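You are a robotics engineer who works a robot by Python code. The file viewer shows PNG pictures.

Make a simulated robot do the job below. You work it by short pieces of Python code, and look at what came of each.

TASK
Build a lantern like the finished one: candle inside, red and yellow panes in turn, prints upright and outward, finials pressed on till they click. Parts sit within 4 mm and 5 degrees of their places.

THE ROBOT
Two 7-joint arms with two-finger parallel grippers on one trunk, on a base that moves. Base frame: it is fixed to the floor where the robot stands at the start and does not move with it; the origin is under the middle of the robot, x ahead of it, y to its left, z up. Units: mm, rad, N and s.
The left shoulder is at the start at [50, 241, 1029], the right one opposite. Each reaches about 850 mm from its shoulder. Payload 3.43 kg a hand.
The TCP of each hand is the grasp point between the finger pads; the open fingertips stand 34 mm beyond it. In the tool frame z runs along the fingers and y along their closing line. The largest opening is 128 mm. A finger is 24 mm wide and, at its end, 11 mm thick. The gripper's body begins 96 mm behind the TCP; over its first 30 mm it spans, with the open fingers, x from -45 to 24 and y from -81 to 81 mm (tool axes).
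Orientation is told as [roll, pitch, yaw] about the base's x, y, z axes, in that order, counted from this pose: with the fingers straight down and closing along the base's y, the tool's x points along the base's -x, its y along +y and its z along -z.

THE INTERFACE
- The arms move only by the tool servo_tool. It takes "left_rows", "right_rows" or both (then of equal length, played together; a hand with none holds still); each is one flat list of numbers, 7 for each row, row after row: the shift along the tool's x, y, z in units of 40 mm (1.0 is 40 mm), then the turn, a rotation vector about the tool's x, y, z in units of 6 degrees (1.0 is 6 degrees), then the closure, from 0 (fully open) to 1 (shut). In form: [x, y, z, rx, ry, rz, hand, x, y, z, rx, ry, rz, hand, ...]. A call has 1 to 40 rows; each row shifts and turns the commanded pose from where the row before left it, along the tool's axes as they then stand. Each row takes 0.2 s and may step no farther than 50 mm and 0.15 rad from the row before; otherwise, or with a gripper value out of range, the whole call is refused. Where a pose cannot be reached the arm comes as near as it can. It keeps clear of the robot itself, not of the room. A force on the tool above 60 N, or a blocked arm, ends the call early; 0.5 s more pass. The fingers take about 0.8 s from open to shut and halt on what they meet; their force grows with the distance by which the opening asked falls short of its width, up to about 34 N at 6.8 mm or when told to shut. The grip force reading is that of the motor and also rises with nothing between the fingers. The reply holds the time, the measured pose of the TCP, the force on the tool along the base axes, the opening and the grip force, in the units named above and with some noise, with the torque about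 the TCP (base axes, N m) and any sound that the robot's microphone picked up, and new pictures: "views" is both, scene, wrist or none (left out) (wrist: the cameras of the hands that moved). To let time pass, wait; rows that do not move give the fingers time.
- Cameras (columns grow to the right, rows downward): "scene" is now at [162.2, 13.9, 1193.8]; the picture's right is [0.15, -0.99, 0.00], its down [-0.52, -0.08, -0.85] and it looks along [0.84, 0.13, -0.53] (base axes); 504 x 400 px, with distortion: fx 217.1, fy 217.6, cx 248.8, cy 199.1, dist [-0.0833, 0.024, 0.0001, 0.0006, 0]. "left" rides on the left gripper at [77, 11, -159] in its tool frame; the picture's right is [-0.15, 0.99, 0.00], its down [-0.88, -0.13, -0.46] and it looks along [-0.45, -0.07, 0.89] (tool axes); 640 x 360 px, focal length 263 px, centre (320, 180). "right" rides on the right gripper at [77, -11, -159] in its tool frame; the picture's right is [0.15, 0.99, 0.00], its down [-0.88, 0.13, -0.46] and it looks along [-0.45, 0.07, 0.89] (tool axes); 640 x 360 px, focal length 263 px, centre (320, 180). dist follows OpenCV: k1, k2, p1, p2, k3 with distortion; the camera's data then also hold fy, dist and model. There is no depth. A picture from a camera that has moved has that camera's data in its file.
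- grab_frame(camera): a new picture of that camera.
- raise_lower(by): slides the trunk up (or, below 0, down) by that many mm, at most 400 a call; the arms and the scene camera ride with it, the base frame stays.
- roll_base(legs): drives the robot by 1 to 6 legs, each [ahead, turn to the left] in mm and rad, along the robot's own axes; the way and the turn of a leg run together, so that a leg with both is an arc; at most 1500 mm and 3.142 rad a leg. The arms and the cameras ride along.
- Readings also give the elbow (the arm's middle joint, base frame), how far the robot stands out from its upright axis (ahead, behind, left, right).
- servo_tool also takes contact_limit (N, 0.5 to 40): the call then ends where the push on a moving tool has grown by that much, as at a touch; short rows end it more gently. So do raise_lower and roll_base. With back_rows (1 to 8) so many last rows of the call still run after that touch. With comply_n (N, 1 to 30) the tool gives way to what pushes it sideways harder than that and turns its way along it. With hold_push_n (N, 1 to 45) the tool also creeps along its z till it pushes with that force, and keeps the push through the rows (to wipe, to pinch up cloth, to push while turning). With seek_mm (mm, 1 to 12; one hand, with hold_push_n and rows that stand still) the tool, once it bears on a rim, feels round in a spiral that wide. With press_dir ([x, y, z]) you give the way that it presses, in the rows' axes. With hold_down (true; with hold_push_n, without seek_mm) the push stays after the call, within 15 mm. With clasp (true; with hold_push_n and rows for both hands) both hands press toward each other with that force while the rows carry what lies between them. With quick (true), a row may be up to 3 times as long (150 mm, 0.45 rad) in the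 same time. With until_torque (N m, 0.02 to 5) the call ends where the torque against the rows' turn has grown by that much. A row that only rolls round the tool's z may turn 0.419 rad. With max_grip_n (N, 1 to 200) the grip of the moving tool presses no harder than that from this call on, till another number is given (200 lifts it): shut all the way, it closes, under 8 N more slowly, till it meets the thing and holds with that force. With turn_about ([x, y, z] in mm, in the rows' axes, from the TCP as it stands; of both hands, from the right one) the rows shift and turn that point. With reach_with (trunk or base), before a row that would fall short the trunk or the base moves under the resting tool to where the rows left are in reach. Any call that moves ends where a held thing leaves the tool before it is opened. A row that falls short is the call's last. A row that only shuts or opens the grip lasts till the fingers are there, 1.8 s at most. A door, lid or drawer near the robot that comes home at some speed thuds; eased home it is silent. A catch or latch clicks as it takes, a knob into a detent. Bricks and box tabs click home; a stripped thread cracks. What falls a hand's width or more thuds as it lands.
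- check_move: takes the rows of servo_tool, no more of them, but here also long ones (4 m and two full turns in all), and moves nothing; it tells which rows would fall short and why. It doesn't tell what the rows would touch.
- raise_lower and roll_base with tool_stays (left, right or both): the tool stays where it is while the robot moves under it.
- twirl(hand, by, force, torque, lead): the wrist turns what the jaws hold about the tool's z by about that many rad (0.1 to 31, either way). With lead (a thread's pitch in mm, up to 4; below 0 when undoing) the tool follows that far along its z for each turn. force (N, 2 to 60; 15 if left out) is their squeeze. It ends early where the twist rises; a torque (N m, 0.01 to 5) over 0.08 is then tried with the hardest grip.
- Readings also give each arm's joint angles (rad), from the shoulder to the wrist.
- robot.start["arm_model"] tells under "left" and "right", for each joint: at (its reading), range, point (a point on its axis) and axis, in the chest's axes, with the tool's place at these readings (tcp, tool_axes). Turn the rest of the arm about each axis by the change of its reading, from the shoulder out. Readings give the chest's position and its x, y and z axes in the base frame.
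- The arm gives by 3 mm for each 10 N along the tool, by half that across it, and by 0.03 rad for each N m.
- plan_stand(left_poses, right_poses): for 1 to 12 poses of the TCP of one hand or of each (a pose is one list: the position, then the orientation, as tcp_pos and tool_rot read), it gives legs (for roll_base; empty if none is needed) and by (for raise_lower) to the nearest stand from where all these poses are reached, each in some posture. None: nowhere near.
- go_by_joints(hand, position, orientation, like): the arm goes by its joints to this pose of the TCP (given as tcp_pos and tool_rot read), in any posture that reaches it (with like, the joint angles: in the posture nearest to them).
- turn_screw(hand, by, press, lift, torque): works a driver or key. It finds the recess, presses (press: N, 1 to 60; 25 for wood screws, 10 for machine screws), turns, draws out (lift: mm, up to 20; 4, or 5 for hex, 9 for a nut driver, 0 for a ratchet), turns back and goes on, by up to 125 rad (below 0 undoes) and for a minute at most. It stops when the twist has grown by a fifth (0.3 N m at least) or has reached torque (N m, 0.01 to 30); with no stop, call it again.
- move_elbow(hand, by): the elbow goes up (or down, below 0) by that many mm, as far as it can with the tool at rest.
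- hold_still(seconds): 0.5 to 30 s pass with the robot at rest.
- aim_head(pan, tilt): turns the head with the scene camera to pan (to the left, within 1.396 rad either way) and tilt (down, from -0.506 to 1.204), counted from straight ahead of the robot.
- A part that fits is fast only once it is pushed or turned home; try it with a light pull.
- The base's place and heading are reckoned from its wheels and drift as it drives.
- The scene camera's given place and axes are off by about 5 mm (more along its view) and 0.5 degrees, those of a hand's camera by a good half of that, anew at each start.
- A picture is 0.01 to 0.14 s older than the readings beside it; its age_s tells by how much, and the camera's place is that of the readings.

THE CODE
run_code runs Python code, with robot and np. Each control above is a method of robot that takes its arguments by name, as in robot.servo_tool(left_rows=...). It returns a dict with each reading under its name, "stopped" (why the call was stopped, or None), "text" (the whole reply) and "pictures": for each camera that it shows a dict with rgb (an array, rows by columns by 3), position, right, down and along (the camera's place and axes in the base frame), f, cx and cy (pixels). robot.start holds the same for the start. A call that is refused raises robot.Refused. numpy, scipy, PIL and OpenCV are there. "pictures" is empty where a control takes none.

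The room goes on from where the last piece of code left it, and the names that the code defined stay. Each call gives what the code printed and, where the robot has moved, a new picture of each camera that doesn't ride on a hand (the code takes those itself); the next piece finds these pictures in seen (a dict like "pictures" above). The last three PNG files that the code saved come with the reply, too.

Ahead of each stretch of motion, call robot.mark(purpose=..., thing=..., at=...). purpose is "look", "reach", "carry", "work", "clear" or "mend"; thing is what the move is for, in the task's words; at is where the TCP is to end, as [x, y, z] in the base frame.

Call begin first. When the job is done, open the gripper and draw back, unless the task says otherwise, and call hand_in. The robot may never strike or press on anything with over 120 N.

Request:
begin()

```text
The code runs in /workdir/runs/start0.
time: 0.0
left_tcp_pos: [316.9, 195.7, 1022.1]
left_tool_rot: [-0.001, 0.0, 0.003]
left_ft_force: [0.0, -0.2, -0.3]
left_moment: [0.0, -0.01, 0.01]
left_width: 128.2
left_finger_force: 0.0
left_joint angles: [1.957, 0.822, -1.185, 2.033, -0.986, 2.011, -1.742]
left_elbow: [257.0, 457.1, 1120.2]
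right_tcp_pos: [493.5, -121.8, 1001.8]
right_tool_rot: [-0.001, 0.001, 0.002]
right_ft_force: [0.2, 0.0, -0.3]
right_moment: [-0.01, 0.01, -0.03]
right_width: 128.2
right_finger_force: 0.1
right_joint angles: [1.932, 0.412, -1.445, 1.335, -1.299, 1.902, -2.15]
right_elbow: [325.3, -347.5, 1136.6]
trunk travel left (down, up): [-200.0, 201.0]
robot x, y, heading: [-2.8, -2.4, 0.002]
stands out: [540.0, 280.0, 523.0, 413.0]
chest position: [-0.2, 0.7, 1029.4]
chest axes: [[1.0, 0.0, 0.0], [0.0, 1.0, 0.0], [0.0, 0.0, 1.0]]
head pan, tilt: [0.15, 0.557]
at 0 s; pictures: scene
```

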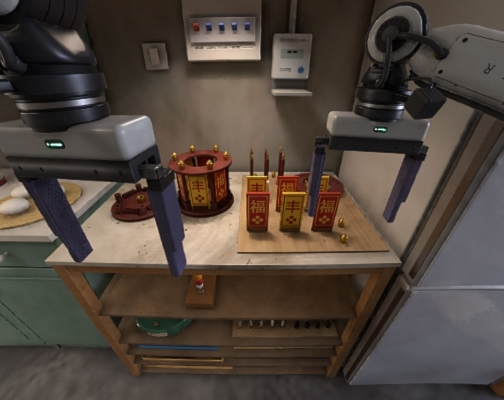

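```python
import numpy as np, cv2
from PIL import Image
print(robot.start.keys())
print(robot.start['text'])
print(robot.start['arm_model'])
def save(p,name,scale=1,crop=None):
    im=p['rgb'] if isinstance(p,dict) else p
    if crop: im=im[crop[1]:crop[3],crop[0]:crop[2]]
    im=cv2.resize(im,None,fx=scale,fy=scale,interpolation=cv2.INTER_CUBIC)
    Image.fromarray(im).save(name)
P={}
for c in ['scene','left','right']:
    r=robot.grab_frame(camera=c)
    P[c]=r['pictures'][c]
    print(c,{k:v for k,v in P[c].items() if k!='rgb'})
save(P['scene'],'s.png',4,(90,120,410,330))
save(P['left'],'l.png',2)
save(P['right'],'r.png',2)
```

```text
dict_keys(['stopped', 'text', 'time', 'left_tcp_pos', 'left_tool_rot', 'left_ft_force', 'left_moment', 'left_width', 'left_finger_force', 'left_joint angles', 'left_elbow', 'right_tcp_pos', 'right_tool_rot', 'right_ft_force', 'right_moment', 'right_width', 'right_finger_force', 'right_joint angles', 'right_elbow', 'trunk travel left (down, up)', 'robot x, y, heading', 'stands out', 'chest position', 'chest axes', 'head pan, tilt', 'pictures', 'arm_model'])
time: 0.0
left_tcp_pos: [316.9, 195.7, 1022.1]
left_tool_rot: [-0.001, 0.0, 0.003]
left_ft_force: [0.0, -0.2, -0.3]
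left_moment: [0.0, -0.01, 0.01]
left_width: 128.2
left_finger_force: 0.0
left_joint angles: [1.957, 0.822, -1.185, 2.033, -0.986, 2.011, -1.742]
left_elbow: [257.0, 457.1, 1120.2]
right_tcp_pos: [493.5, -121.8, 1001.8]
right_tool_rot: [-0.001, 0.001, 0.002]
right_ft_force: [0.2, 0.0, -0.3]
right_moment: [-0.01, 0.01, -0.03]
right_width: 128.2
right_finger_force: 0.1
right_joint angles: [1.932, 0.412, -1.445, 1.335, -1.299, 1.902, -2.15]
right_elbow: [325.3, -347.5, 1136.6]
trunk travel left (down, up): [-200.0, 201.0]
robot x, y, heading: [-2.8, -2.4, 0.002]
stands out: [540.0, 280.0, 523.0, 413.0]
chest position: [-0.2, 0.7, 1029.4]
chest axes: [[1.0, 0.0, 0.0], [0.0, 1.0, 0.0], [0.0, 0.0, 1.0]]
head pan, tilt: [0.15, 0.557]
{'left': {'at': [1.95721, 0.82292, -1.18595, 2.03331, -0.98681, 2.00992, -1.74219], 'range': [[-1.15192, 2.96706], [-0.40143, 2.56563], [-2.56563, 2.56563], [0.03491, 2.51327], [-2.86234, 2.86234], [-2.00713, 2.00713], [-3.00197, 3.00197]], 'point': [[50.0, 176.7, 0.0], [50.0, 241.1, 0.0], [108.6, 309.3, 23.8], [255.1, 455.8, 91.5], [285.6, 377.7, 142.4], [317.3, 195.9, 229.3], [317.3, 195.9, 174.3]], 'axis': [[0.0, -1.0, 0.0], [-0.3768, 0.0, 0.9263], [-0.63, -0.7331, -0.2563], [0.6042, -0.2554, -0.7548], [-0.1555, 0.8912, -0.426], [0.9851, 0.1719, -0.0001], [-0.0001, 0.0009, 1.0]], 'slides': [False, False, False, False, False, False, False], 'tcp': [317.4, 195.7, -6.7], 'tool_axes': [[-1.0, -0.0014, -0.0001], [-0.0014, 1.0, -0.0009], [0.0001, -0.0009, -1.0]]}, 'right': {'at': [1.93225, 0.41242, -1.44548, 1.33518, -1.29783, 1.90223, -2.15094], 'range': [[-1.15192, 2.96706], [-0.40143, 2.56563], [-2.56563, 2.56563], [0.03491, 2.51327], [-2.86234, 2.86234], [-2.00713, 2.00713], [-3.00197, 3.00197]], 'point': [[50.0, -176.8, 0.0], [50.0, -241.2, 0.0],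 [129.7, -278.4, 30.1], [322.2, -347.2, 105.6], [387.1, -283.4, 142.0], [493.0, -122.2, 208.5], [493.0, -122.2, 153.5]], 'axis': [[0.0, -1.0, 0.0], [0.3537, 0.0, -0.9354], [0.8569, -0.4009, 0.324], [-0.3978, -0.1145, 0.9103], [0.5188, 0.7903, 0.3261], [-0.8359, 0.5488, -0.0001], [0.0005, 0.0006, -1.0]], 'slides': [False, False, False, False, False, False, False], 'tcp': [493.1, -122.1, -27.5], 'tool_axes': [[-1.0, 0.0007, -0.0005], [0.0007, 1.0, 0.0006], [0.0005, 0.0006, -1.0]]}}
scene {'position': array([ 162.2,   13.9, 1193.8]), 'right': array([ 0.1489, -0.9888,  0.    ]), 'down': array([-0.5228, -0.0787, -0.8488]), 'along': array([ 0.8394,  0.1264, -0.5287]), 'f': 217.1, 'cx': 248.8, 'cy': 199.1, 'fy': 217.6, 'dist': array([-0.0833,  0.024 ,  0.0001,  0.0006,  0.    ]), 'model': 'radial', 'age_s': 0.029}
left {'position': array([ 240.5,  207.4, 1180.2]), 'right': array([ 1.453e-01,  9.894e-01, -9.000e-04]), 'down': array([ 0.881 , -0.1289,  0.4552]), 'along': array([ 0.4503, -0.0669, -0.8903]), 'f': 263.0, 'cx': 320.0, 'cy': 180.0, 'age_s': 0.034}
right {'position': array([ 415.1, -132.8, 1159. ]), 'right': array([-1.457e-01,  9.893e-01, -1.000e-04]), 'down': array([0.8805, 0.1297, 0.4559]), 'along': array([ 0.4511,  0.0663, -0.8901]), 'f': 263.0, 'cx': 320.0, 'cy': 180.0, 'age_s': 0.022}
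at 0 s; pictures: s.png, l.png, r.png
```

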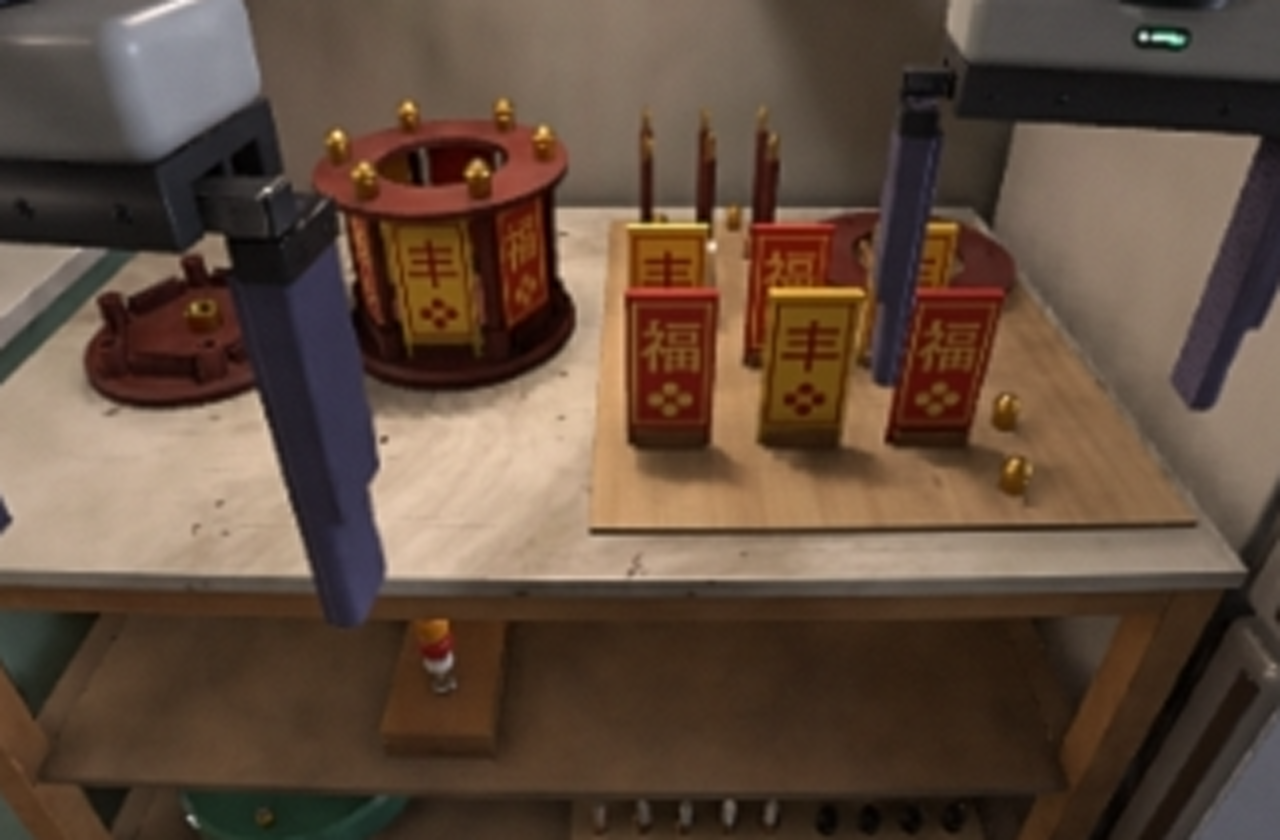

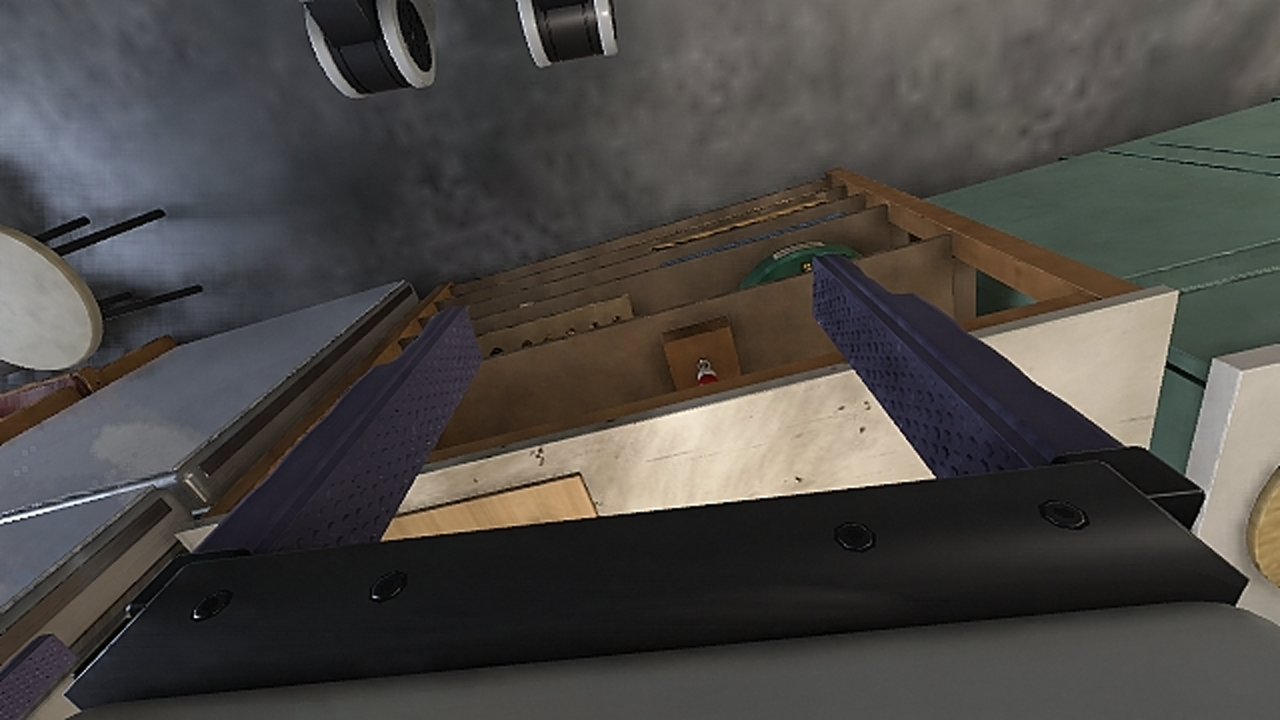

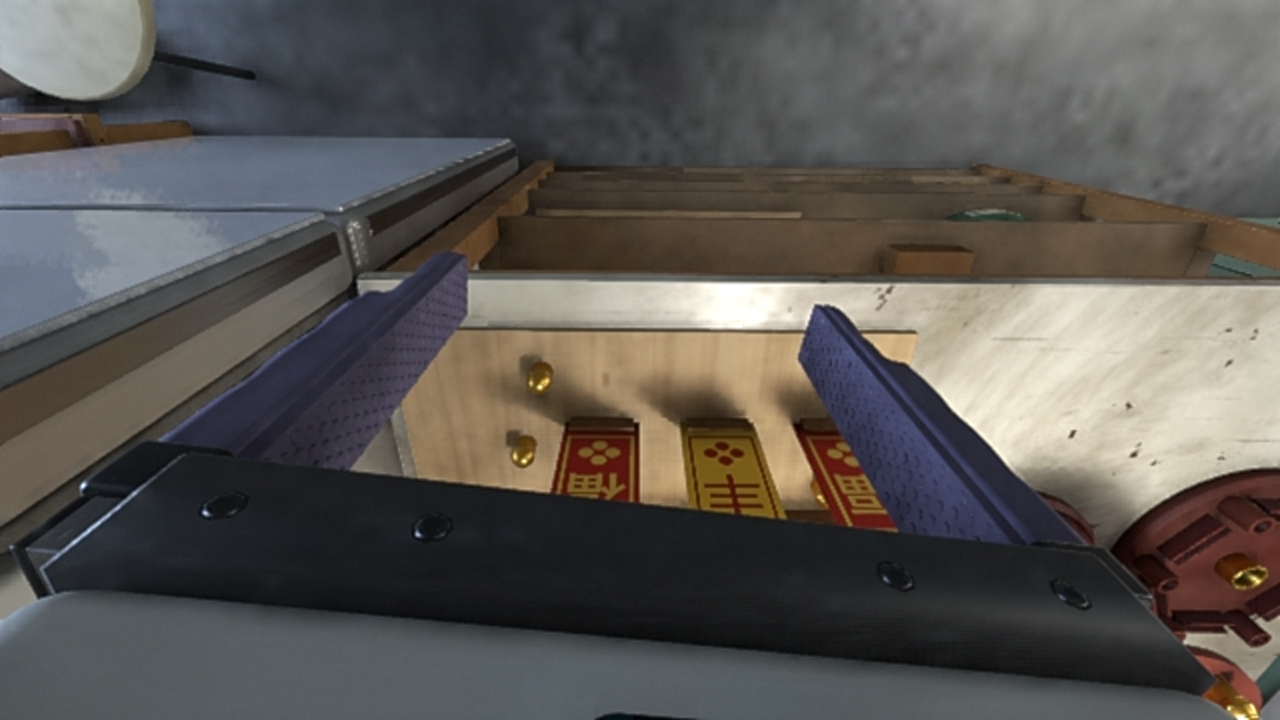

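```python
def avg(c,n=8):
    ims=[]
    for i in range(n):
        p=robot.grab_frame(camera=c)['pictures'][c]
        ims.append(p['rgb'].astype(np.float32))
    p=dict(p); p['rgb']=np.clip(np.mean(ims,0),0,255).astype(np.uint8)
    return p
def gam(im,g=0.7):
    return (255*(im/255.)**g).astype(np.uint8)
S0=avg('scene',12); R0=avg('right',8); L0=avg('left',4)
save(gam(S0['rgb']),'s1.png',9,(100,135,245,230))
save(gam(S0['rgb']),'s2.png',9,(230,135,375,260))
save(gam(R0['rgb']),'r.png',6,(480,210,640,360))
```

```text
at 0 s; pictures: s1.png, s2.png, r.png
```

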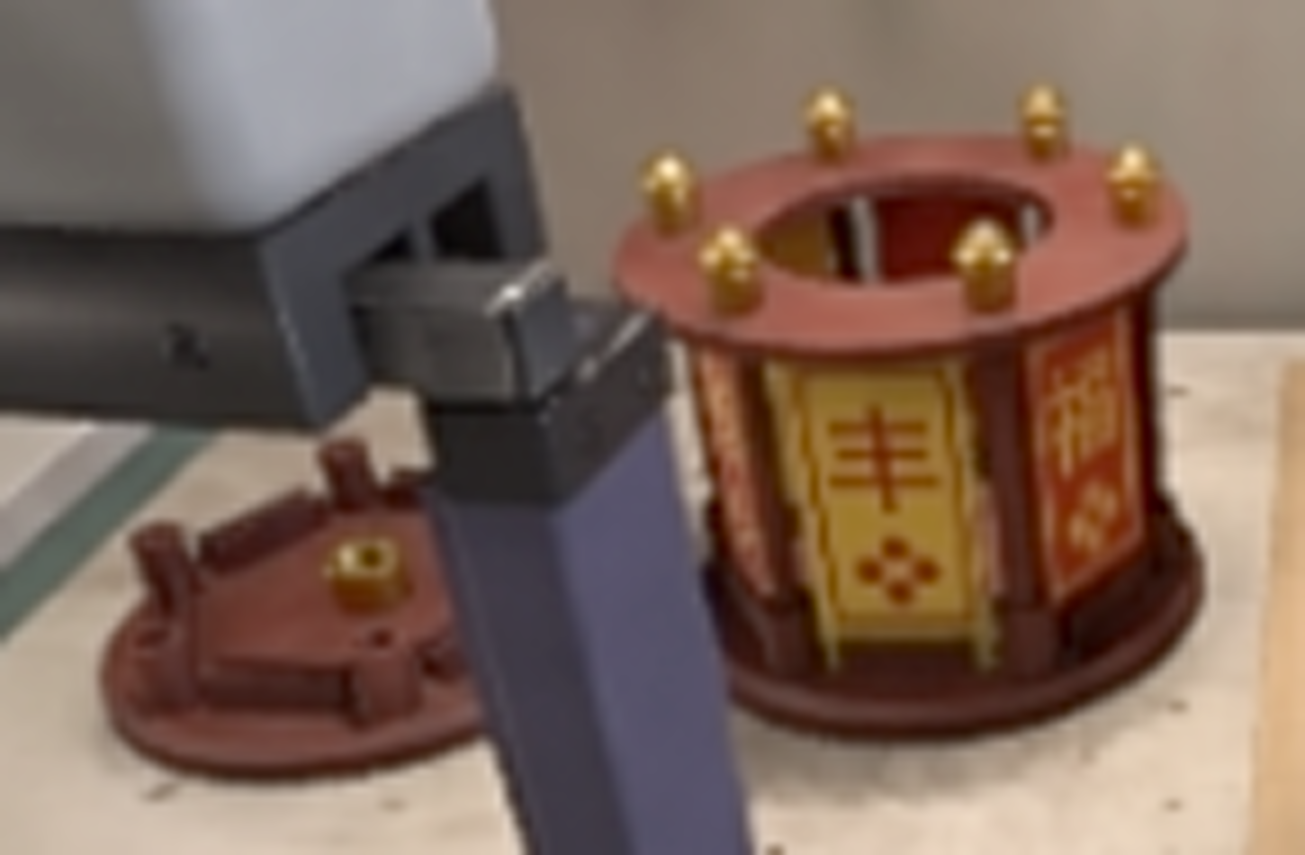

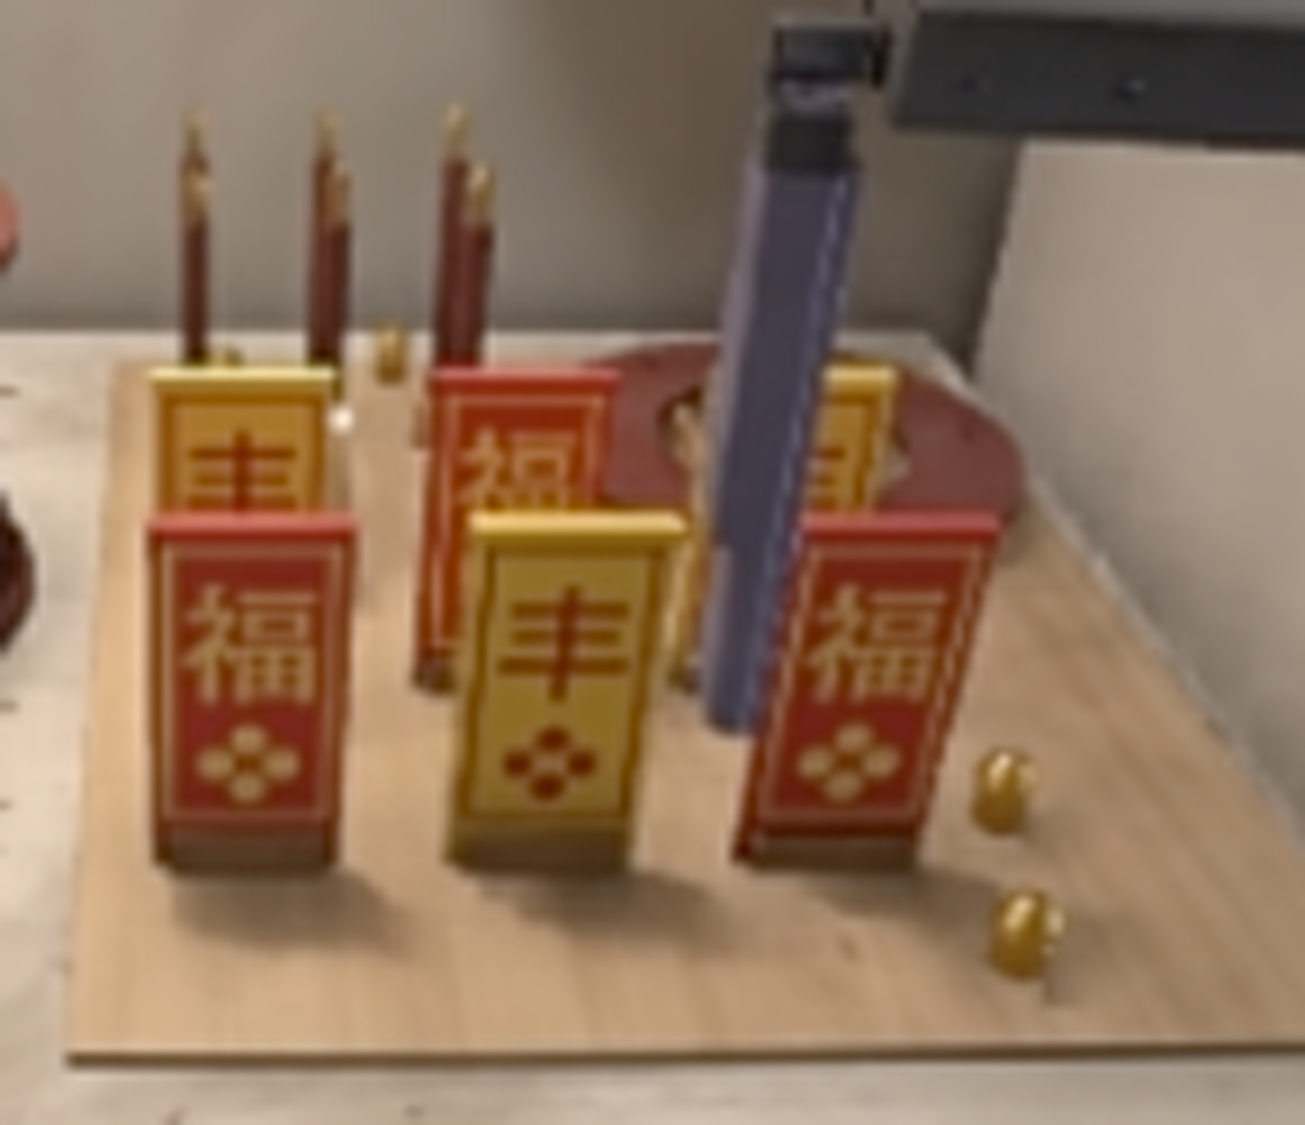

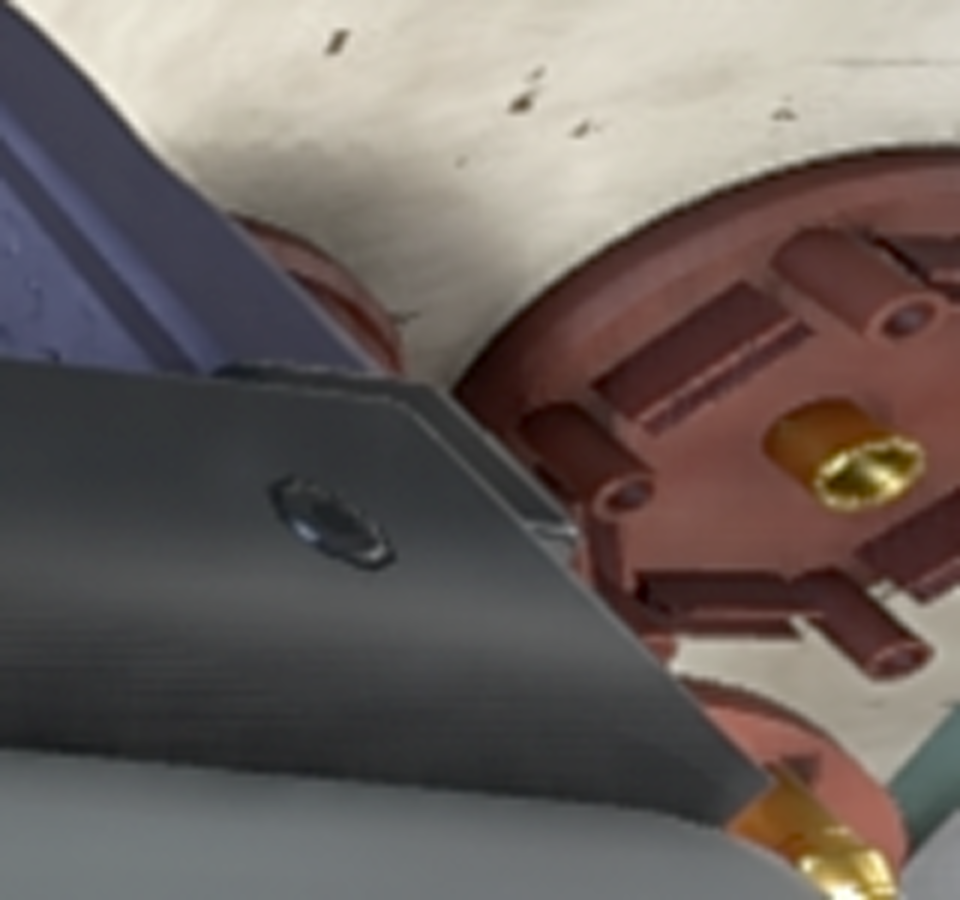

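```python
def ray(p,u,v):
    if 'dist' in p:
        K=np.array([[p['f'],0,p['cx']],[0,p.get('fy',p['f']),p['cy']],[0,0,1.]])
        x,y=cv2.undistortPointsIter(np.array([[[u,v]]],float),K,np.array(p['dist']),None,None,(3,100,1e-9))[0,0]
    else:
        x=(u-p['cx'])/p['f']; y=(v-p['cy'])/p['f']
    d=np.array(p['along'])+x*np.array(p['right'])+y*np.array(p['down'])
    return np.array(p['position'],float),d/np.linalg.norm(d)
def onz(p,u,v,z):
    o,d=ray(p,u,v); return o+d*(z-o[2])/d[2]
def tri(obs):
    A=np.zeros((3,3));b=np.zeros(3)
    rs=[ray(*o) for o in obs]
    for o,d in rs:
        M=np.eye(3)-np.outer(d,d);A+=M;b+=M@o
    X=np.linalg.solve(A,b)
    return X,[round(float(np.linalg.norm(np.cross(X-o,d))),1) for o,d in rs]
def proj(p,X):
    X=np.atleast_2d(X)-np.array(p['position'])
    z=X@p['along'];x=X@p['right']/z;y=X@p['down']/z
    if 'dist' in p:
        k1,k2,p1,p2,k3=p['dist'];r2=x*x+y*y;k=1+k1*r2+k2*r2**2+k3*r2**3
        x,y=x*k+2*p1*x*y+p2*(r2+2*x*x),y*k+p1*(r2+2*y*y)+2*p2*x*y
    return np.stack([p['cx']+p['f']*x,p['cy']+p.get('fy',p['f'])*y],1)
np.set_printoptions(precision=1,suppress=True,linewidth=150)
s1=lambda u,v:(S0,100+(u+.5)/9-.5,135+(v+.5)/9-.5)
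s2=lambda u,v:(S0,230+(u+.5)/9-.5,135+(v+.5)/9-.5)
r6=lambda u,v:(R0,480+(u+.5)/6-.5,210+(v+.5)/6-.5)
r2=lambda u,v:(R0,(u+.5)/2-.5,(v+.5)/2-.5)
l2=lambda u,v:(L0,(u+.5)/2-.5,(v+.5)/2-.5)
print('holder',tri([s1(367,555),r6(868,470)]))
print('fin near',tri([s2(1025,935),r2(540,378)]))
print('fin 2',tri([s2(1003,790),r2(523,450)]))
print('board corner',tri([s2(68,1055),r2(917,333),l2(581,474)]))
print('spot',tri([(S0,90+636/4,120+565/4),r2(883,297),l2(538,457)]))
print('tablecorner',tri([(S0,90+1243/4,120+570/4),r2(358,280)]))
print('flower y',tri([s2(548,765),r2(724,453)]))
print('flower r',tri([s2(850,765),r2(599,453)]))
```

```text
holder (array([724.6, 475.4, 818.5]), [2.0, 2.0])
fin near (array([ 627.4, -178.2,  797.7]), [4.1, 4.1])
fin 2 (array([ 702.5, -188.1,  794.7]), [5.2, 5.2])
board corner (array([550.1, 103.6, 787.1]), [1.5, 1.3, 1.2])
spot (array([525.8,  68.3, 785.3]), [0.6, 1.0, 0.6])
tablecorner (array([ 570.6, -314.6,  785.7]), [6.7, 6.7])
flower y (array([656.6, -30.2, 825. ]), [1.3, 1.3])
flower r (array([ 674.3, -126.3,  821.4]), [2.4, 2.4])
at 0 s; pictures: none, as the robot has not moved
```

```python
th=0.147
def T(X):
    X=np.array(X,float);c,s=np.cos(th),np.sin(th)
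    return np.array([c*X[0]+s*X[1],-s*X[0]+c*X[1],X[2]])
for n,o,z in [('lantern base front',s1(945,738),785),('lantern base right',s1(1203,585),795),('base front',s1(290,778),785),('base left',s1(100,680),795),
  ('pane FL bottom l',s2(152,865),788),('pane FL bottom r',s2(337,865),788),('pane FM l',s2(447,865),788),('pane FM r',s2(630,865),788),('pane FR l',s2(732,865),788),('pane FR r',s2(915,865),788),
  ('pane BM l',s2(415,688),788),('ring right',s2(1025,480),795),('ring back',s2(730,340),795),('fin',s2(390,380),788),('board back',s2(112,365),788),('table back',s2(900,330),785),('post foot',s2(420,440),788)]:
    print(n,T(onz(*o,z)))
def onu(p,u,v,U):
    o,d=ray(p,u,v);n=np.array([np.cos(th),np.sin(th),0]);return o+d*(U-o@n)/(d@n)
print('pane top',T(onu(*s2(150,520),650)),T(onu(*s2(355,520),650)))
for z in [900,910]: print(z,T(onz(*s2(152,372),z)),T(onz(*s2(333,372),z)))
for z in [920,940,960]:
    print(z,[T(onz(*s2(*a),z)) for a in [(195,110),(325,110),(455,105),(197,170),(338,165),(480,165)]])
for z in [930,940,950]:
    print(z,[T(onz(*s1(*a),z)) for a in [(830,95),(1043,90),(1135,150),(987,225),(730,230),(668,155)]])
```

```text
lantern base front [714.2 131.5 785. ]
lantern base right [799.7  45.5 795. ]
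base front [688.5 358.  785. ]
base left [732.9 449.2 795. ]
pane FL bottom l [642.9  -2.1 788. ]
pane FL bottom r [643.  -61.1 788. ]
pane FM l [643.  -96.3 788. ]
pane FM r [ 642.7 -155.   788. ]
pane FR l [ 642.5 -188.   788. ]
pane FR r [ 642.  -247.6  788. ]
pane BM l [741.2 -96.  788. ]
ring right [ 885.2 -372.6  795. ]
ring back [1024.3 -278.2  795. ]
fin [ 993.  -110.1  788. ]
board back [1008.7   21.3  788. ]
table back [1059.3 -375.4  785. ]
post foot [ 932.6 -117.9  788. ]
pane top [650.   -2.1 910.8] [650.  -61.2 910.9]
900 [769.6  -1.2 900. ] [769.9 -63.4 900. ]
910 [749.   -1.5 910. ] [749.2 -61.6 910. ]
920 [array([988.8, -17.4, 920. ]), array([989.2, -74. , 920. ]), array([ 996.9, -131.7,  920. ]), array([913.8, -17.7, 920. ]), array([920. , -74.8, 920. ]), array([ 920.8, -132.6,  920. ])]
940 [array([928.4, -16.9, 940. ]), array([928.8, -69.4, 940. ]), array([ 935.9, -122.8,  940. ]), array([858.9, -17.1, 940. ]), array([864.6, -70.1, 940. ]), array([ 865.4, -123.6,  940. ])]
960 [array([868.1, -16.3, 960. ]), array([868.4, -64.7, 960. ]), array([ 875. , -113.9,  960. ]), array([804. , -16.6, 960. ]), array([809.3, -65.4, 960. ]), array([ 810. , -114.6,  960. ])]
930 [array([982., 214., 930.]), array([986.6, 121.9, 930. ]), array([909.5,  74.7, 930. ]), array([829.9, 121.1, 930. ]), array([826.7, 215. , 930. ]), array([907.7, 262.7, 930. ])]
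940 [array([950.9, 205.5, 940. ]), array([955.3, 116.9, 940. ]), array([881.2,  71.5, 940. ]), array([804.6, 116.2, 940. ]), array([801.5, 206.5, 940. ]), array([879.5, 252.3, 940. ])]
950 [array([919.9, 197. , 950. ]), array([924.1, 111.9, 950. ]), array([852.8,  68.3, 950. ]), array([779.3, 111.2, 950. ]), array([776.3, 197.9, 950. ]), array([851.2, 242. , 950. ])]
at 0 s; pictures: none, as the robot has not moved
```

```python
for a in [(370,95),(350,97),(430,85),(575,62),(540,66),(615,55)]:
    print(a,onz(*l2(*a),40),onz(*l2(*a),80))
am=robot.start['arm_model']['left']
pts=np.array(am['point']);print([np.linalg.norm(pts[i]-pts[j]).round() for i,j in [(1,3),(3,5),(5,6)]],np.linalg.norm(pts[5]-am['tcp']))
def B(u,v,z):
    c,s=np.cos(th),np.sin(th);return [c*u-s*v,s*u+c*v,z]
def ps(l=None,r=None):
    kw={}
    if l: kw['left_poses']=l
    if r: kw['right_poses']=r
    try: print(robot.plan_stand(**kw)['text'])
    except Exception as e: print(e)
ps(l=[B(993,-110,825)+[0,0,th]])
ps(l=[B(993,-110,825)+[0,0,th],B(864,400,950)+[0,0,th]])
ps(l=[B(993,-110,825)+[0,0,th],B(864,400,950)+[0,0,th],B(650,-220,900)+[0,0,th],B(860,-250,825)+[0,0,th]])
ps(r=[B(993,-110,825)+[0,0,th],B(864,400,950)+[0,0,th],B(650,-220,900)+[0,0,th],B(860,-250,825)+[0,0,th]])
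ps(r=[B(993,-110,825)+[0,0,th]],l=[B(864,400,950)+[0,0,th]])
save(gam(S0['rgb']),'s1.png',2.5)
```

```text
(370, 95) [ 170.1 -312.6   40. ] [ 172.6 -294.4   80. ]
(350, 97) [ 167.8 -352.3   40. ] [ 170.3 -332.7   80. ]
(430, 85) [ 170.5 -192.1   40. ] [ 172.9 -178.1   80. ]
(575, 62) [173.2  91.3  40. ] [175.6  95.4  80. ]
(540, 66) [170.1  24.4  40. ] [172.5  30.8  80. ]
(615, 55) [172.9 167.9  40. ] [175.3 169.3  80. ]
[np.float64(311.0), np.float64(301.0), np.float64(55.0)] 236.00010593217962
legs: [[225.0, 0.0], [0.0, -1.047]]
by: 0.0
legs: [[0.0, 0.321], [237.2, 0.0], [0.0, -1.368]]
by: 100.0
legs: [[0.0, 0.321], [237.2, 0.0], [0.0, -1.368]]
by: 100.0
legs: [[0.0, 0.321], [237.2, 0.0], [0.0, 1.25]]
by: 100.0
legs: None
by: None
at 0 s; pictures: scene, s1.png
```

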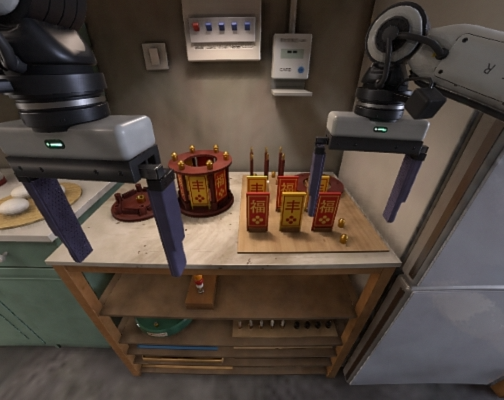

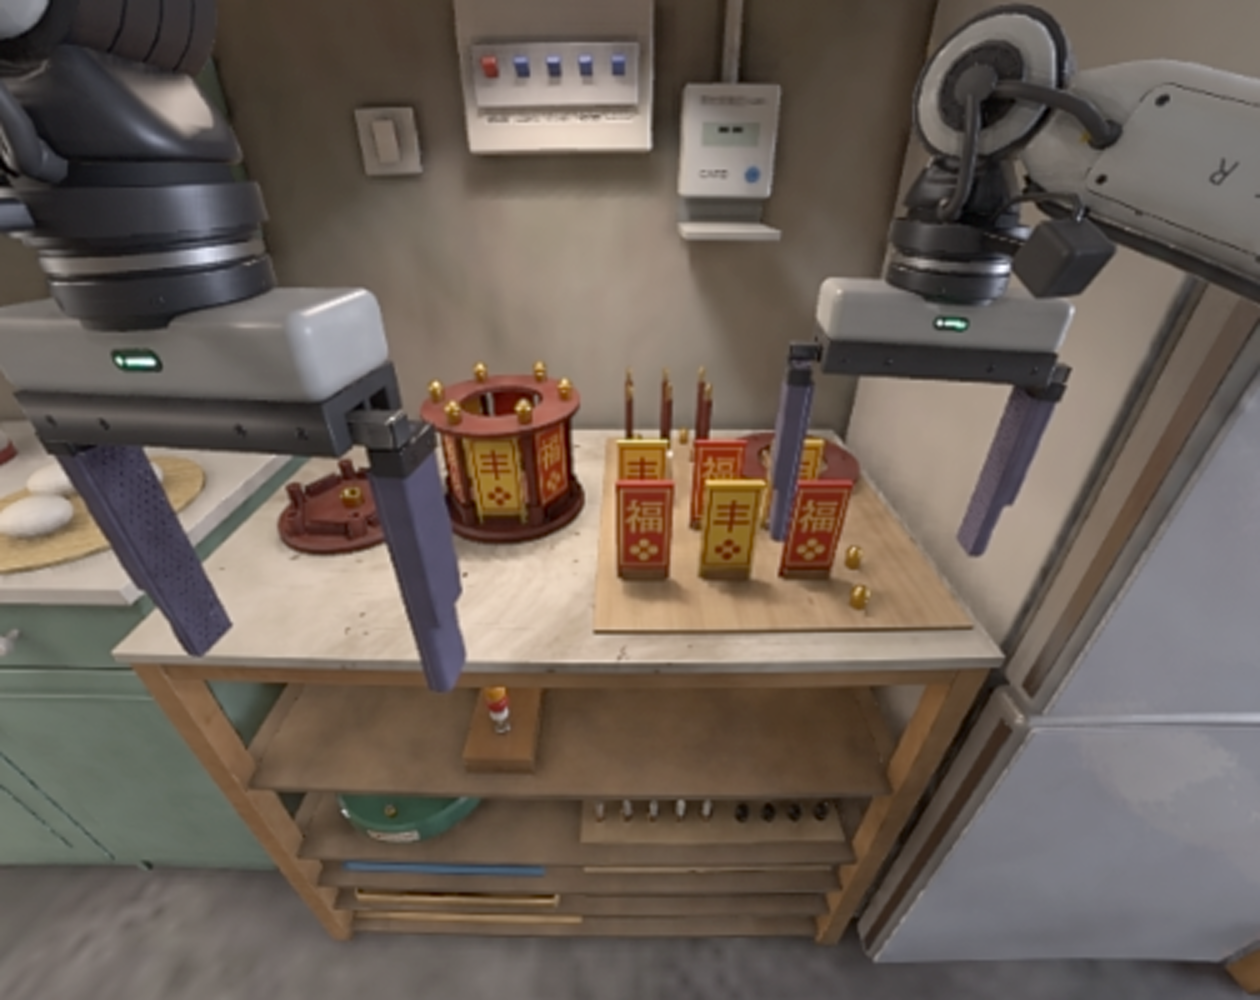

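```python
from scipy.spatial.transform import Rotation as Ro
RD=np.diag([-1.,1,-1])
def rpy2R(r): return Ro.from_euler('xyz',r).as_matrix()@RD
def R2rpy(R): return Ro.from_matrix(R@RD.T).as_euler('xyz')
def Rz(a): return Ro.from_euler('z',a).as_matrix()
sf=lambda u,v:(S0,(u+.5)/2.5-.5,(v+.5)/2.5-.5)
for n,o in [('fridge mid',[sf(1022,722),r2(338,212)]),('fridge bot',[sf(878,960),r2(510,139)])]:
    X,e=tri(o);print(n,T(X),e)
X,e=tri([l2(50,295),r2(70,10)]);print('stool',X,e)
print('tableleft',T(onz(*sf(115,655),785)),'counter',T(onz(*sf(135,590),850)),T(onz(*sf(135,590),800)), T(onz(*sf(150,865),0)))
for n,a in [('meter shelf l',(680,232)),('meter shelf r',(780,232)),('fuse bl',(470,152)),('fuse br',(652,150)),('meter bl',(680,195))]:
    print(n,T(onu(*sf(*a),1000)),T(onu(*sf(*a),1060)))
AM=robot.start['arm_model']
def fk(h,q):
    m=AM[h];R=np.eye(3);t=np.zeros(3);ps=[];ax=[]
    for i in range(7):
        p=R@np.array(m['point'][i])+t;a=R@np.array(m['axis'][i]);a/=np.linalg.norm(a)
        ps.append(p);ax.append(a)
        Q=Ro.from_rotvec(a*(q[i]-m['at'][i])).as_matrix()
        R=Q@R;t=Q@(t-p)+p
    return R@np.array(m['tcp'])+t,R@np.array(m['tool_axes']).T,np.array(ps),np.array(ax)
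def rows_to(p0,R0,wps,long=False):
    rows=[];p,R=np.array(p0,float),R0
    for (p1,R1,g) in wps:
        rows+=list(R.T@(np.array(p1)-p)/40)+list(Ro.from_matrix(R.T@R1).as_rotvec()/np.radians(6))+[g]
        p,R=np.array(p1,float),R1
    return [float(x) for x in rows]
st=robot.start
def test(h,cu,cv,hd,lift,seq):
    # emulate stand (table frame) from the present one
    c0=np.array([-2.8,-2.4,0]);wps=[]
    for (u,v,z,yaw) in seq:
        d=Rz(-hd)@np.array([u-cu,v-cv,z-lift])
        wps.append((d+c0,Rz(yaw-hd)@RD,0))
    rows=rows_to(st[h+'_tcp_pos'],rpy2R(st[h+'_tool_rot']),wps)
    return robot.check_move(**{h+'_rows':rows})
r=test('left',230,39,-1.194,100,[(750,-50,1050,-0.5),(880,-60,1000,0),(880,-60,940,0),(850,100,1100,0),(786,364,1100,0),(864,400,950,0),(993,-110,825,0),(860,-250,825,0),(594,-268,825,-0.5)])
print(r['text']);print(r.keys())
r=test('right',230,39,1.42,100,[(750,350,1050,0.7),(880,-60,1000,0),(880,-60,940,0),(850,100,1100,0),(786,364,1100,0),(864,400,950,0),(993,-110,825,0),(860,-250,825,0),(594,-268,825,0)])
print(r['text'])
```

```text
fridge mid [ 482.  -422.7  730.1] [11.7, 11.7]
fridge bot [ 471.4 -429.2  113.5] [3.5, 3.5]
stool [  433.8 -1055.9   151.2] [0.3, 0.3]
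tableleft [516.7 508.6 785. ] counter [542.6 473.6 850. ] [597.9 543.9 800. ] [646.1 970.2   0. ]
meter shelf l [1000.   -88.8 1115.3] [1060.   -94.4 1109.7]
meter shelf r [1000.  -231.  1117.2] [1060.  -246.8 1111.7]
fuse bl [1000.   196.7 1216.9] [1060.   211.5 1218.6]
fuse br [1000.   -46.7 1217. ] [1060.   -49.3 1218.6]
meter bl [1000.   -86.5 1162.7] [1060.   -92.  1160.5]
left hand would fall short: row 1, 2, 3, 4, 5, 6, 7 (row 1: joint 1, 6 at its end (1 is at the shoulder); short by 67.0 mm and 0.175 rad; another posture of the arm reaches the last pose; with reach_with the robot looks for a place from which the rows are in reach)
dict_keys(['stopped', 'text', 'left hand would fall short', 'pictures'])
right hand would fall short: row 2, 3, 4, 5, 8, 9 (row 2: joint 6 at its end (1 is at the shoulder); short by 381.0 mm and 0.611 rad; another posture of the arm reaches the last pose; with reach_with the robot looks for a place from which the rows are in reach)
at 0 s; pictures: scene
```

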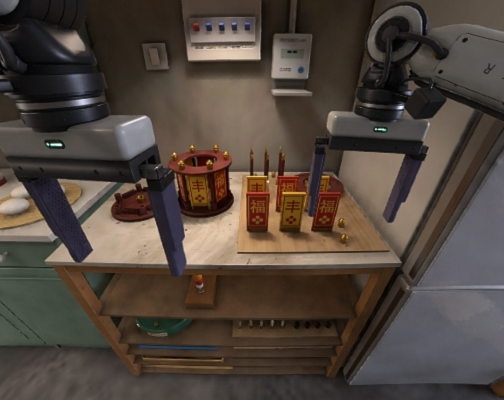

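```python
D=np.radians
def tst(h,cu,cv,hd,lift,seq):
    try:
        r=test(h,cu,cv,hd,lift,seq);print(hd,cv,lift,r['text'][:260])
    except Exception as e: print('ERR',e)
for hd,cv in [(0.7,200),(0.9,160),(1.1,120)]:
  print('sh',np.array([230,cv,0])+Rz(hd)@[50,-241,0])
  for lift in (130,200):
    s0=[(800,300,1000+lift,hd-0.5)]
    tst('right',230,cv,hd,lift,s0+[(800,100,1130,D(-30)),(900,-60,1000,D(-45)),(920,-120,940,D(-45)),(860,-60,1140,D(-45)),(786,364,1140,D(-30)),(850,410,950,D(-30))])
    tst('right',230,cv,hd,lift,s0+[(800,100,1130,D(-30)),(900,-60,1000,D(-45)),(993,-110,825,D(-45)),(860,-250,825,D(-90)),(594,-268,900,D(-90)),(594,-268,825,D(-90))])
    tst('right',230,cv,hd,lift,s0+[(700,100,1130,D(-60)),(650,-220,1000,D(-90)),(650,-220,900,D(-90)),(650,-220,1100,D(-90)),(720,100,1100,D(-180)),(850,364,1100,D(-270)),(850,364,920,D(-270))])
    tst('right',230,cv,hd,lift,s0+[(700,100,1130,D(-60)),(650,-30,1000,D(-90)),(650,-30,900,D(-90)),(650,-30,1100,D(-90)),(720,100,1100,D(-30)),(820,305,1100,D(30)),(820,305,920,D(30))])
```

```text
sh [423.5  47.9   0. ]
0.7 200 130 right hand would fall short: row 5, 7 (row 5: joint 6 at its end (1 is at the shoulder); short by 94.0 mm and 0.0 rad; another posture of the arm reaches the last pose; with reach_with the robot looks for a place from which the rows are in reach)
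0.7 200 130 every row is in reach
0.7 200 130 right hand would fall short: row 3, 4, 5, 6 (row 3: joint 1, 6 at its end (1 is at the shoulder); short by 348.0 mm and 0.524 rad; another posture of the arm reaches the last pose; with reach_with the robot looks for a place from which the rows are in reach)
0.7 200 130 right hand would fall short: row 3, 4, 5, 6 (row 3: joint 1, 6 at its end (1 is at the shoulder); short by 188.0 mm and 0.506 rad; another posture of the arm reaches the last pose; with reach_with the robot looks for a place from which the rows are in reach)
0.7 200 200 right hand would fall short: row 7 (row 7: joint 1, 2 at its end (1 is at the shoulder); short by 125.0 mm and 0.0 rad; another posture of the arm reaches the last pose; with reach_with the robot looks for a place from which the rows are in reach)
0.7 200 200 right hand would fall short: row 4 (row 4: the arm is stretched; short by 4.0 mm and 0.0 rad; another posture of the arm reaches the last pose; with reach_with the robot looks for a place from which the rows are in reach)
0.7 200 200 right hand would fall short: row 3, 4, 5 (row 3: joint 2, 6 at its end (1 is at the shoulder); short by 8.0 mm and 0.017 rad; another posture of the arm reaches the last pose; with reach_with the robot looks for a place from which the rows are in reach)
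0.7 200 200 every row is in reach
sh [449.9  49.4   0. ]
0.9 160 130 right hand would fall short: row 2, 3, 4, 5, 6 (row 2: joint 1, 6 at its end (1 is at the shoulder); short by 41.0 mm and 0.192 rad; another posture of the arm reaches the last pose; with reach_with the robot looks for a place from which the rows are in reach)
0.9 160 130 right hand would fall short: row 2, 3, 4, 5, 6, 7 (row 2: joint 1, 6 at its end (1 is at the shoulder); short by 41.0 mm and 0.192 rad; another posture of the arm reaches the last pose; with reach_with the robot looks for a place from which the rows are in rea
0.9 160 130 right hand would fall short: row 2, 3, 4, 5, 6, 7 (row 2: joint 1, 6 at its end (1 is at the shoulder); short by 61.0 mm and 0.401 rad; another posture of the arm reaches the last pose; with reach_with the robot looks for a place from which the rows are in rea
0.9 160 130 right hand would fall short: row 2, 3, 4, 5, 6, 7 (row 2: joint 1, 6 at its end (1 is at the shoulder); short by 61.0 mm and 0.401 rad; another posture of the arm reaches the last pose; with reach_with the robot looks for a place from which the rows are in rea
0.9 160 200 right hand would fall short: row 2, 3, 4, 6, 7 (row 2: joint 6 at its end (1 is at the shoulder); short by 34.0 mm and 0.157 rad; another posture of the arm reaches the last pose; with reach_with the robot looks for a place from which the rows are in reach)
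0.9 160 200 right hand would fall short: row 2, 3 (row 2: joint 6 at its end (1 is at the shoulder); short by 34.0 mm and 0.157 rad; another posture of the arm reaches the last pose; with reach_with the robot looks for a place from which the rows are in reach)
0.9 160 200 right hand would fall short: row 2, 3, 4, 5, 6 (row 2: joint 6 at its end (1 is at the shoulder); short by 53.0 mm and 0.332 rad; another posture of the arm reaches the last pose; with reach_with the robot looks for a place from which the rows are in reach)
0.9 160 200 right hand would fall short: row 2, 3, 4, 5, 6 (row 2: joint 6 at its end (1 is at the shoulder); short by 53.0 mm and 0.332 rad; another posture of the arm reaches the last pose; with reach_with the robot looks for a place from which the rows are in reach)
sh [467.5  55.2   0. ]
1.1 120 130 right hand would fall short: row 2, 3, 4, 5, 6 (row 2: joint 1, 6 at its end (1 is at the shoulder); short by 113.0 mm and 0.628 rad; another posture of the arm reaches the last pose; with reach_with the robot looks for a place from which the rows are in reach
1.1 120 130 right hand would fall short: row 2, 3, 4, 5, 6, 7 (row 2: joint 1, 6 at its end (1 is at the shoulder); short by 113.0 mm and 0.628 rad; another posture of the arm reaches the last pose; with reach_with the robot looks for a place from which the rows are in re
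1.1 120 130 right hand would fall short: row 2, 3, 4, 5, 6, 7 (row 2: joint 1, 6 at its end (1 is at the shoulder); short by 130.0 mm and 0.942 rad; another posture of the arm reaches the last pose; with reach_with the robot looks for a place from which the rows are in re
1.1 120 130 right hand would fall short: row 2, 3, 4, 5, 6, 7 (row 2: joint 1, 6 at its end (1 is at the shoulder); short by 130.0 mm and 0.942 rad; another posture of the arm reaches the last pose; with reach_with the robot looks for a place from which the rows are in re
1.1 120 200 right hand would fall short: row 2, 3, 4, 5, 6 (row 2: joint 1, 6 at its end (1 is at the shoulder); short by 113.0 mm and 0.593 rad; another posture of the arm reaches the last pose; with reach_with the robot looks for a place from which the rows are in reach
1.1 120 200 right hand would fall short: row 2, 3, 4, 5, 6, 7 (row 2: joint 1, 6 at its end (1 is at the shoulder); short by 113.0 mm and 0.593 rad; another posture of the arm reaches the last pose; with reach_with the robot looks for a place from which the rows are in re
1.1 120 200 right hand would fall short: row 2, 3, 4, 5, 6, 7 (row 2: joint 1, 6 at its end (1 is at the shoulder); short by 128.0 mm and 0.908 rad; another posture of the arm reaches the last pose; with reach_with the robot looks for a place from which the rows are in re
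1.1 120 200 right hand would fall short: row 2, 3, 4, 5, 6, 7 (row 2: joint 1, 6 at its end (1 is at the shoulder); short by 128.0 mm and 0.908 rad; another posture of the arm reaches the last pose; with reach_with the robot looks for a place from which the rows are in re
at 0 s; pictures: scene
```

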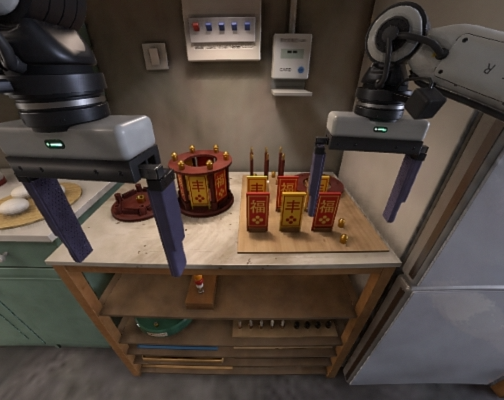

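```python
def psq(l=None,r=None):
    kw={}
    if l: kw['left_poses']=[B(*a[:3])+[0,0,th+a[3]] for a in l]
    if r: kw['right_poses']=[B(*a[:3])+[0,0,th+a[3]] for a in r]
    o=robot.plan_stand(**kw)
    if o['legs'] is None: return None
    x,y,h=-2.8,-2.4,0.002
    for a,t in o['legs']:
        x+=a*np.cos(h);y+=a*np.sin(h);h+=t
    return T([x,y,0])[:2],round(h-th,2),o['by']
for u in (800,840,870,900,930):
    print(u,psq(l=[(u,300,950,0)],r=[(u,-180,950,0)]))
for u in (900,950,1000,1030):
    print(u,psq(r=[(u,0,950,-0.3)]),psq(r=[(u,200,950,-0.3)]))
print(psq(r=[(993,-110,825,-.3),(864,400,950,-.3),(650,-220,900,-1.57),(860,-250,825,-1),(594,-268,825,-1),(786,364,1080,0),(900,-60,1080,-.5)]))
```

```text
800 (array([230.4,  39.6]), -0.14, 100.0)
840 None
870 None
900 None
930 None
900 (array([230.4,  39.6]), 0.9, 0.0) (array([188.7, 273.2]), 0.9, 100.0)
950 (array([230.4,  39.6]), 0.9, 100.0) (array([230.4,  39.6]), 1.43, 100.0)
1000 (array([230.4,  39.6]), 1.43, 100.0) (array([230.4,  39.6]), 1.43, 100.0)
1030 (array([230.4,  39.6]), 1.43, 100.0) (array([230.4,  39.6]), 1.43, 100.0)
(array([230.4,  39.6]), 1.43, 100.0)
at 0 s; pictures: scene
```

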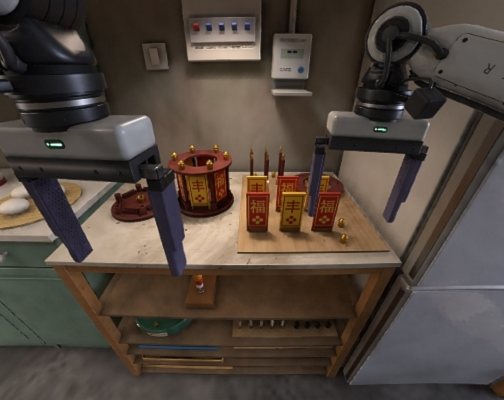

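```python
def paths(hd,lift):
    s0=[(750,200,1000+lift/2,D(-10))]
    cyc=[(905,-120,1000,D(-50)),(905,-120,890,D(-50)),(880,-100,1080,D(-50)),(800,150,1085,D(-35)),(850,410,1085,D(-20)),(850,410,900,D(-20)),(850,410,1020,D(-20)),(800,150,1020,D(-35))]
    return [s0+cyc+cyc,
      s0+[(800,100,1030,D(-30)),(865,-235,900,D(-120)),(865,-235,825,D(-120)),(820,-180,1020,D(-120)),(730,320,1020,D(-50)),(730,320,970,D(-50)),(730,320,1030,D(-50)),(594,-268,1000,D(-90)),(594,-268,825,D(-90)),(594,-268,980,D(-90)),(786,364,1030,D(-20))],
      s0+[(700,100,1020,D(-60)),(650,-220,1000,D(-90)),(650,-220,880,D(-90)),(650,-220,1030,D(-90)),(720,100,1070,D(-180)),(853,364,1070,D(-270)),(853,364,890,D(-270)),(853,364,1020,D(-270)),(750,100,1020,D(-180)),(750,-220,980,D(-90))],
      s0+[(700,100,1020,D(-60)),(650,-30,1000,D(-90)),(650,-30,880,D(-90)),(650,-30,1030,D(-90)),(720,100,1070,D(-30)),(820,305,1070,D(30)),(820,305,890,D(30)),(820,305,1020,D(30)),(650,-126,980,D(-90))]]
for hd in (0.55,0.7,0.8):
  for sv in (30,70):
    cv=sv-(Rz(hd)@[50,-241,0])[1]
    for lift in (150,200):
        out=[]
        for p in paths(hd,lift):
            try: t=test('right',225,cv,hd,lift,p)['text']
            except Exception as e: t='ERR '+str(e)
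            out.append('ok' if 'every' in t else t.replace('right hand would fall short: ','').replace('(1 is at the shoulder)','').split('; another')[0][:120])
        print(hd,sv,round(cv),lift);[print('     ',o) for o in out]
```

```text
0.55 30 209 150
      ok
      ok
      ok
      ok
0.55 30 209 200
      ok
      ok
      ok
      ok
0.55 70 249 150
      ok
      ok
      ok
      ok
0.55 70 249 200
      ok
      ok
      ok
      ok
0.7 30 182 150
      ok
      row 9, 10, 11, 12 (row 9: joint 2, 6 at its end ; short by 94.0 mm and 0.105 rad
      ok
      ok
0.7 30 182 200
      ok
      row 9, 10, 11, 12 (row 9: joint 2 at its end ; short by 126.0 mm and 0.14 rad
      ok
      ok
0.7 70 222 150
      row 5 (row 5: joint 6 at its end ; short by 126.0 mm and 0.122 rad
      row 9, 10, 11, 12 (row 9: joint 2, 6 at its end ; short by 117.0 mm and 0.14 rad
      row 4, 5 (row 4: joint 2, 6 at its end ; short by 66.0 mm and 0.0 rad
      ok
0.7 70 222 200
      ok
      row 9, 10, 11, 12 (row 9: joint 2 at its end ; short by 152.0 mm and 0.175 rad
      row 4, 5, 6, 7, 8, 9, 10 (row 4: joint 2, 6 at its end ; short by 113.0 mm and 0.0 rad
      ok
0.8 30 162 150
      row 5 (row 5: joint 6 at its end ; short by 110.0 mm and 0.105 rad
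      row 9, 10, 11, 12 (row 9: joint 2, 6 at its end ; short by 152.0 mm and 0.175 rad
      row 3, 4, 5 (row 3: joint 2, 6 at its end ; short by 44.0 mm and 0.07 rad
      ok
0.8 30 162 200
      ok
      row 9, 10, 11, 12 (row 9: joint 2, 4 at its end ; short by 177.0 mm and 0.209 rad
      row 3, 4, 5, 6 (row 3: joint 2 at its end ; short by 79.0 mm and 0.122 rad
      row 10 (row 10: joint 2 at its end ; short by 5.0 mm and 0.017 rad
0.8 70 202 150
      row 7, 8, 12, 13, 15, 16 (row 7: joint 1, 2 at its end ; short by 70.0 mm and 0.0 rad
      row 9, 10, 11, 12 (row 9: joint 2, 6 at its end ; short by 181.0 mm and 0.209 rad
      row 3, 4, 5, 6 (row 3: joint 2, 6 at its end ; short by 70.0 mm and 0.105 rad
      row 10 (row 10: joint 2, 6 at its end ; short by 16.0 mm and 0.07 rad
0.8 70 202 200
      ok
      row 9, 10, 11, 12 (row 9: joint 2 at its end ; short by 207.0 mm and 0.227 rad
      row 3, 4, 5, 6 (row 3: joint 2 at its end ; short by 111.0 mm and 0.192 rad
      row 10 (row 10: joint 2 at its end ; short by 30.0 mm and 0.14 rad
at 0 s; pictures: scene
```

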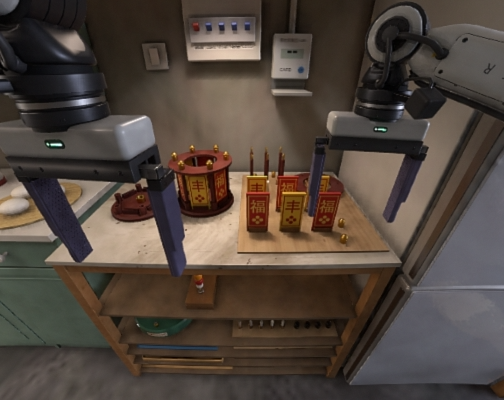

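```python
robot.mark(purpose='reach',thing='lantern parts',at=[493,-122,1177])
r=robot.raise_lower(by=175);print(r['text'])
S1=avg('scene',10);R1=avg('right',6);L1=avg('left',4)
save(gam(S1['rgb']),'s1.png',5,(110,170,370,310))
save(gam(R1['rgb']),'r.png',2);save(gam(L1['rgb']),'l.png',2)
```

```text
time: 2.8
left_tcp_pos: [317.7, 196.1, 1197.0]
left_tool_rot: [-0.001, 0.0, 0.003]
left_ft_force: [-0.4, -0.1, -1.1]
left_moment: [0.04, 0.02, 0.0]
left_width: 128.2
left_finger_force: 0.1
left_joint angles: [1.958, 0.82, -1.183, 2.028, -0.984, 2.014, -1.742]
left_elbow: [254.3, 456.7, 1294.3]
right_tcp_pos: [493.7, -122.2, 1176.2]
right_tool_rot: [-0.001, 0.001, 0.0]
right_ft_force: [-0.1, 0.5, -0.1]
right_moment: [-0.03, 0.0, -0.01]
right_width: 128.2
right_finger_force: 0.0
right_joint angles: [1.934, 0.41, -1.443, 1.33, -1.297, 1.906, -2.154]
right_elbow: [323.2, -347.9, 1309.5]
trunk travel left (down, up): [-375.0, 26.0]
robot x, y, heading: [-2.8, -2.4, 0.002]
stands out: [541.0, 280.0, 523.0, 413.0]
chest position: [-0.1, 0.6, 1201.5]
chest axes: [[1.0, 0.0, -0.0001], [0.0, 1.0, 0.0], [0.0001, 0.0, 1.0]]
head pan, tilt: [0.15, 0.557]
at 3 s; pictures: scene, s1.png, r.png, l.png
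```

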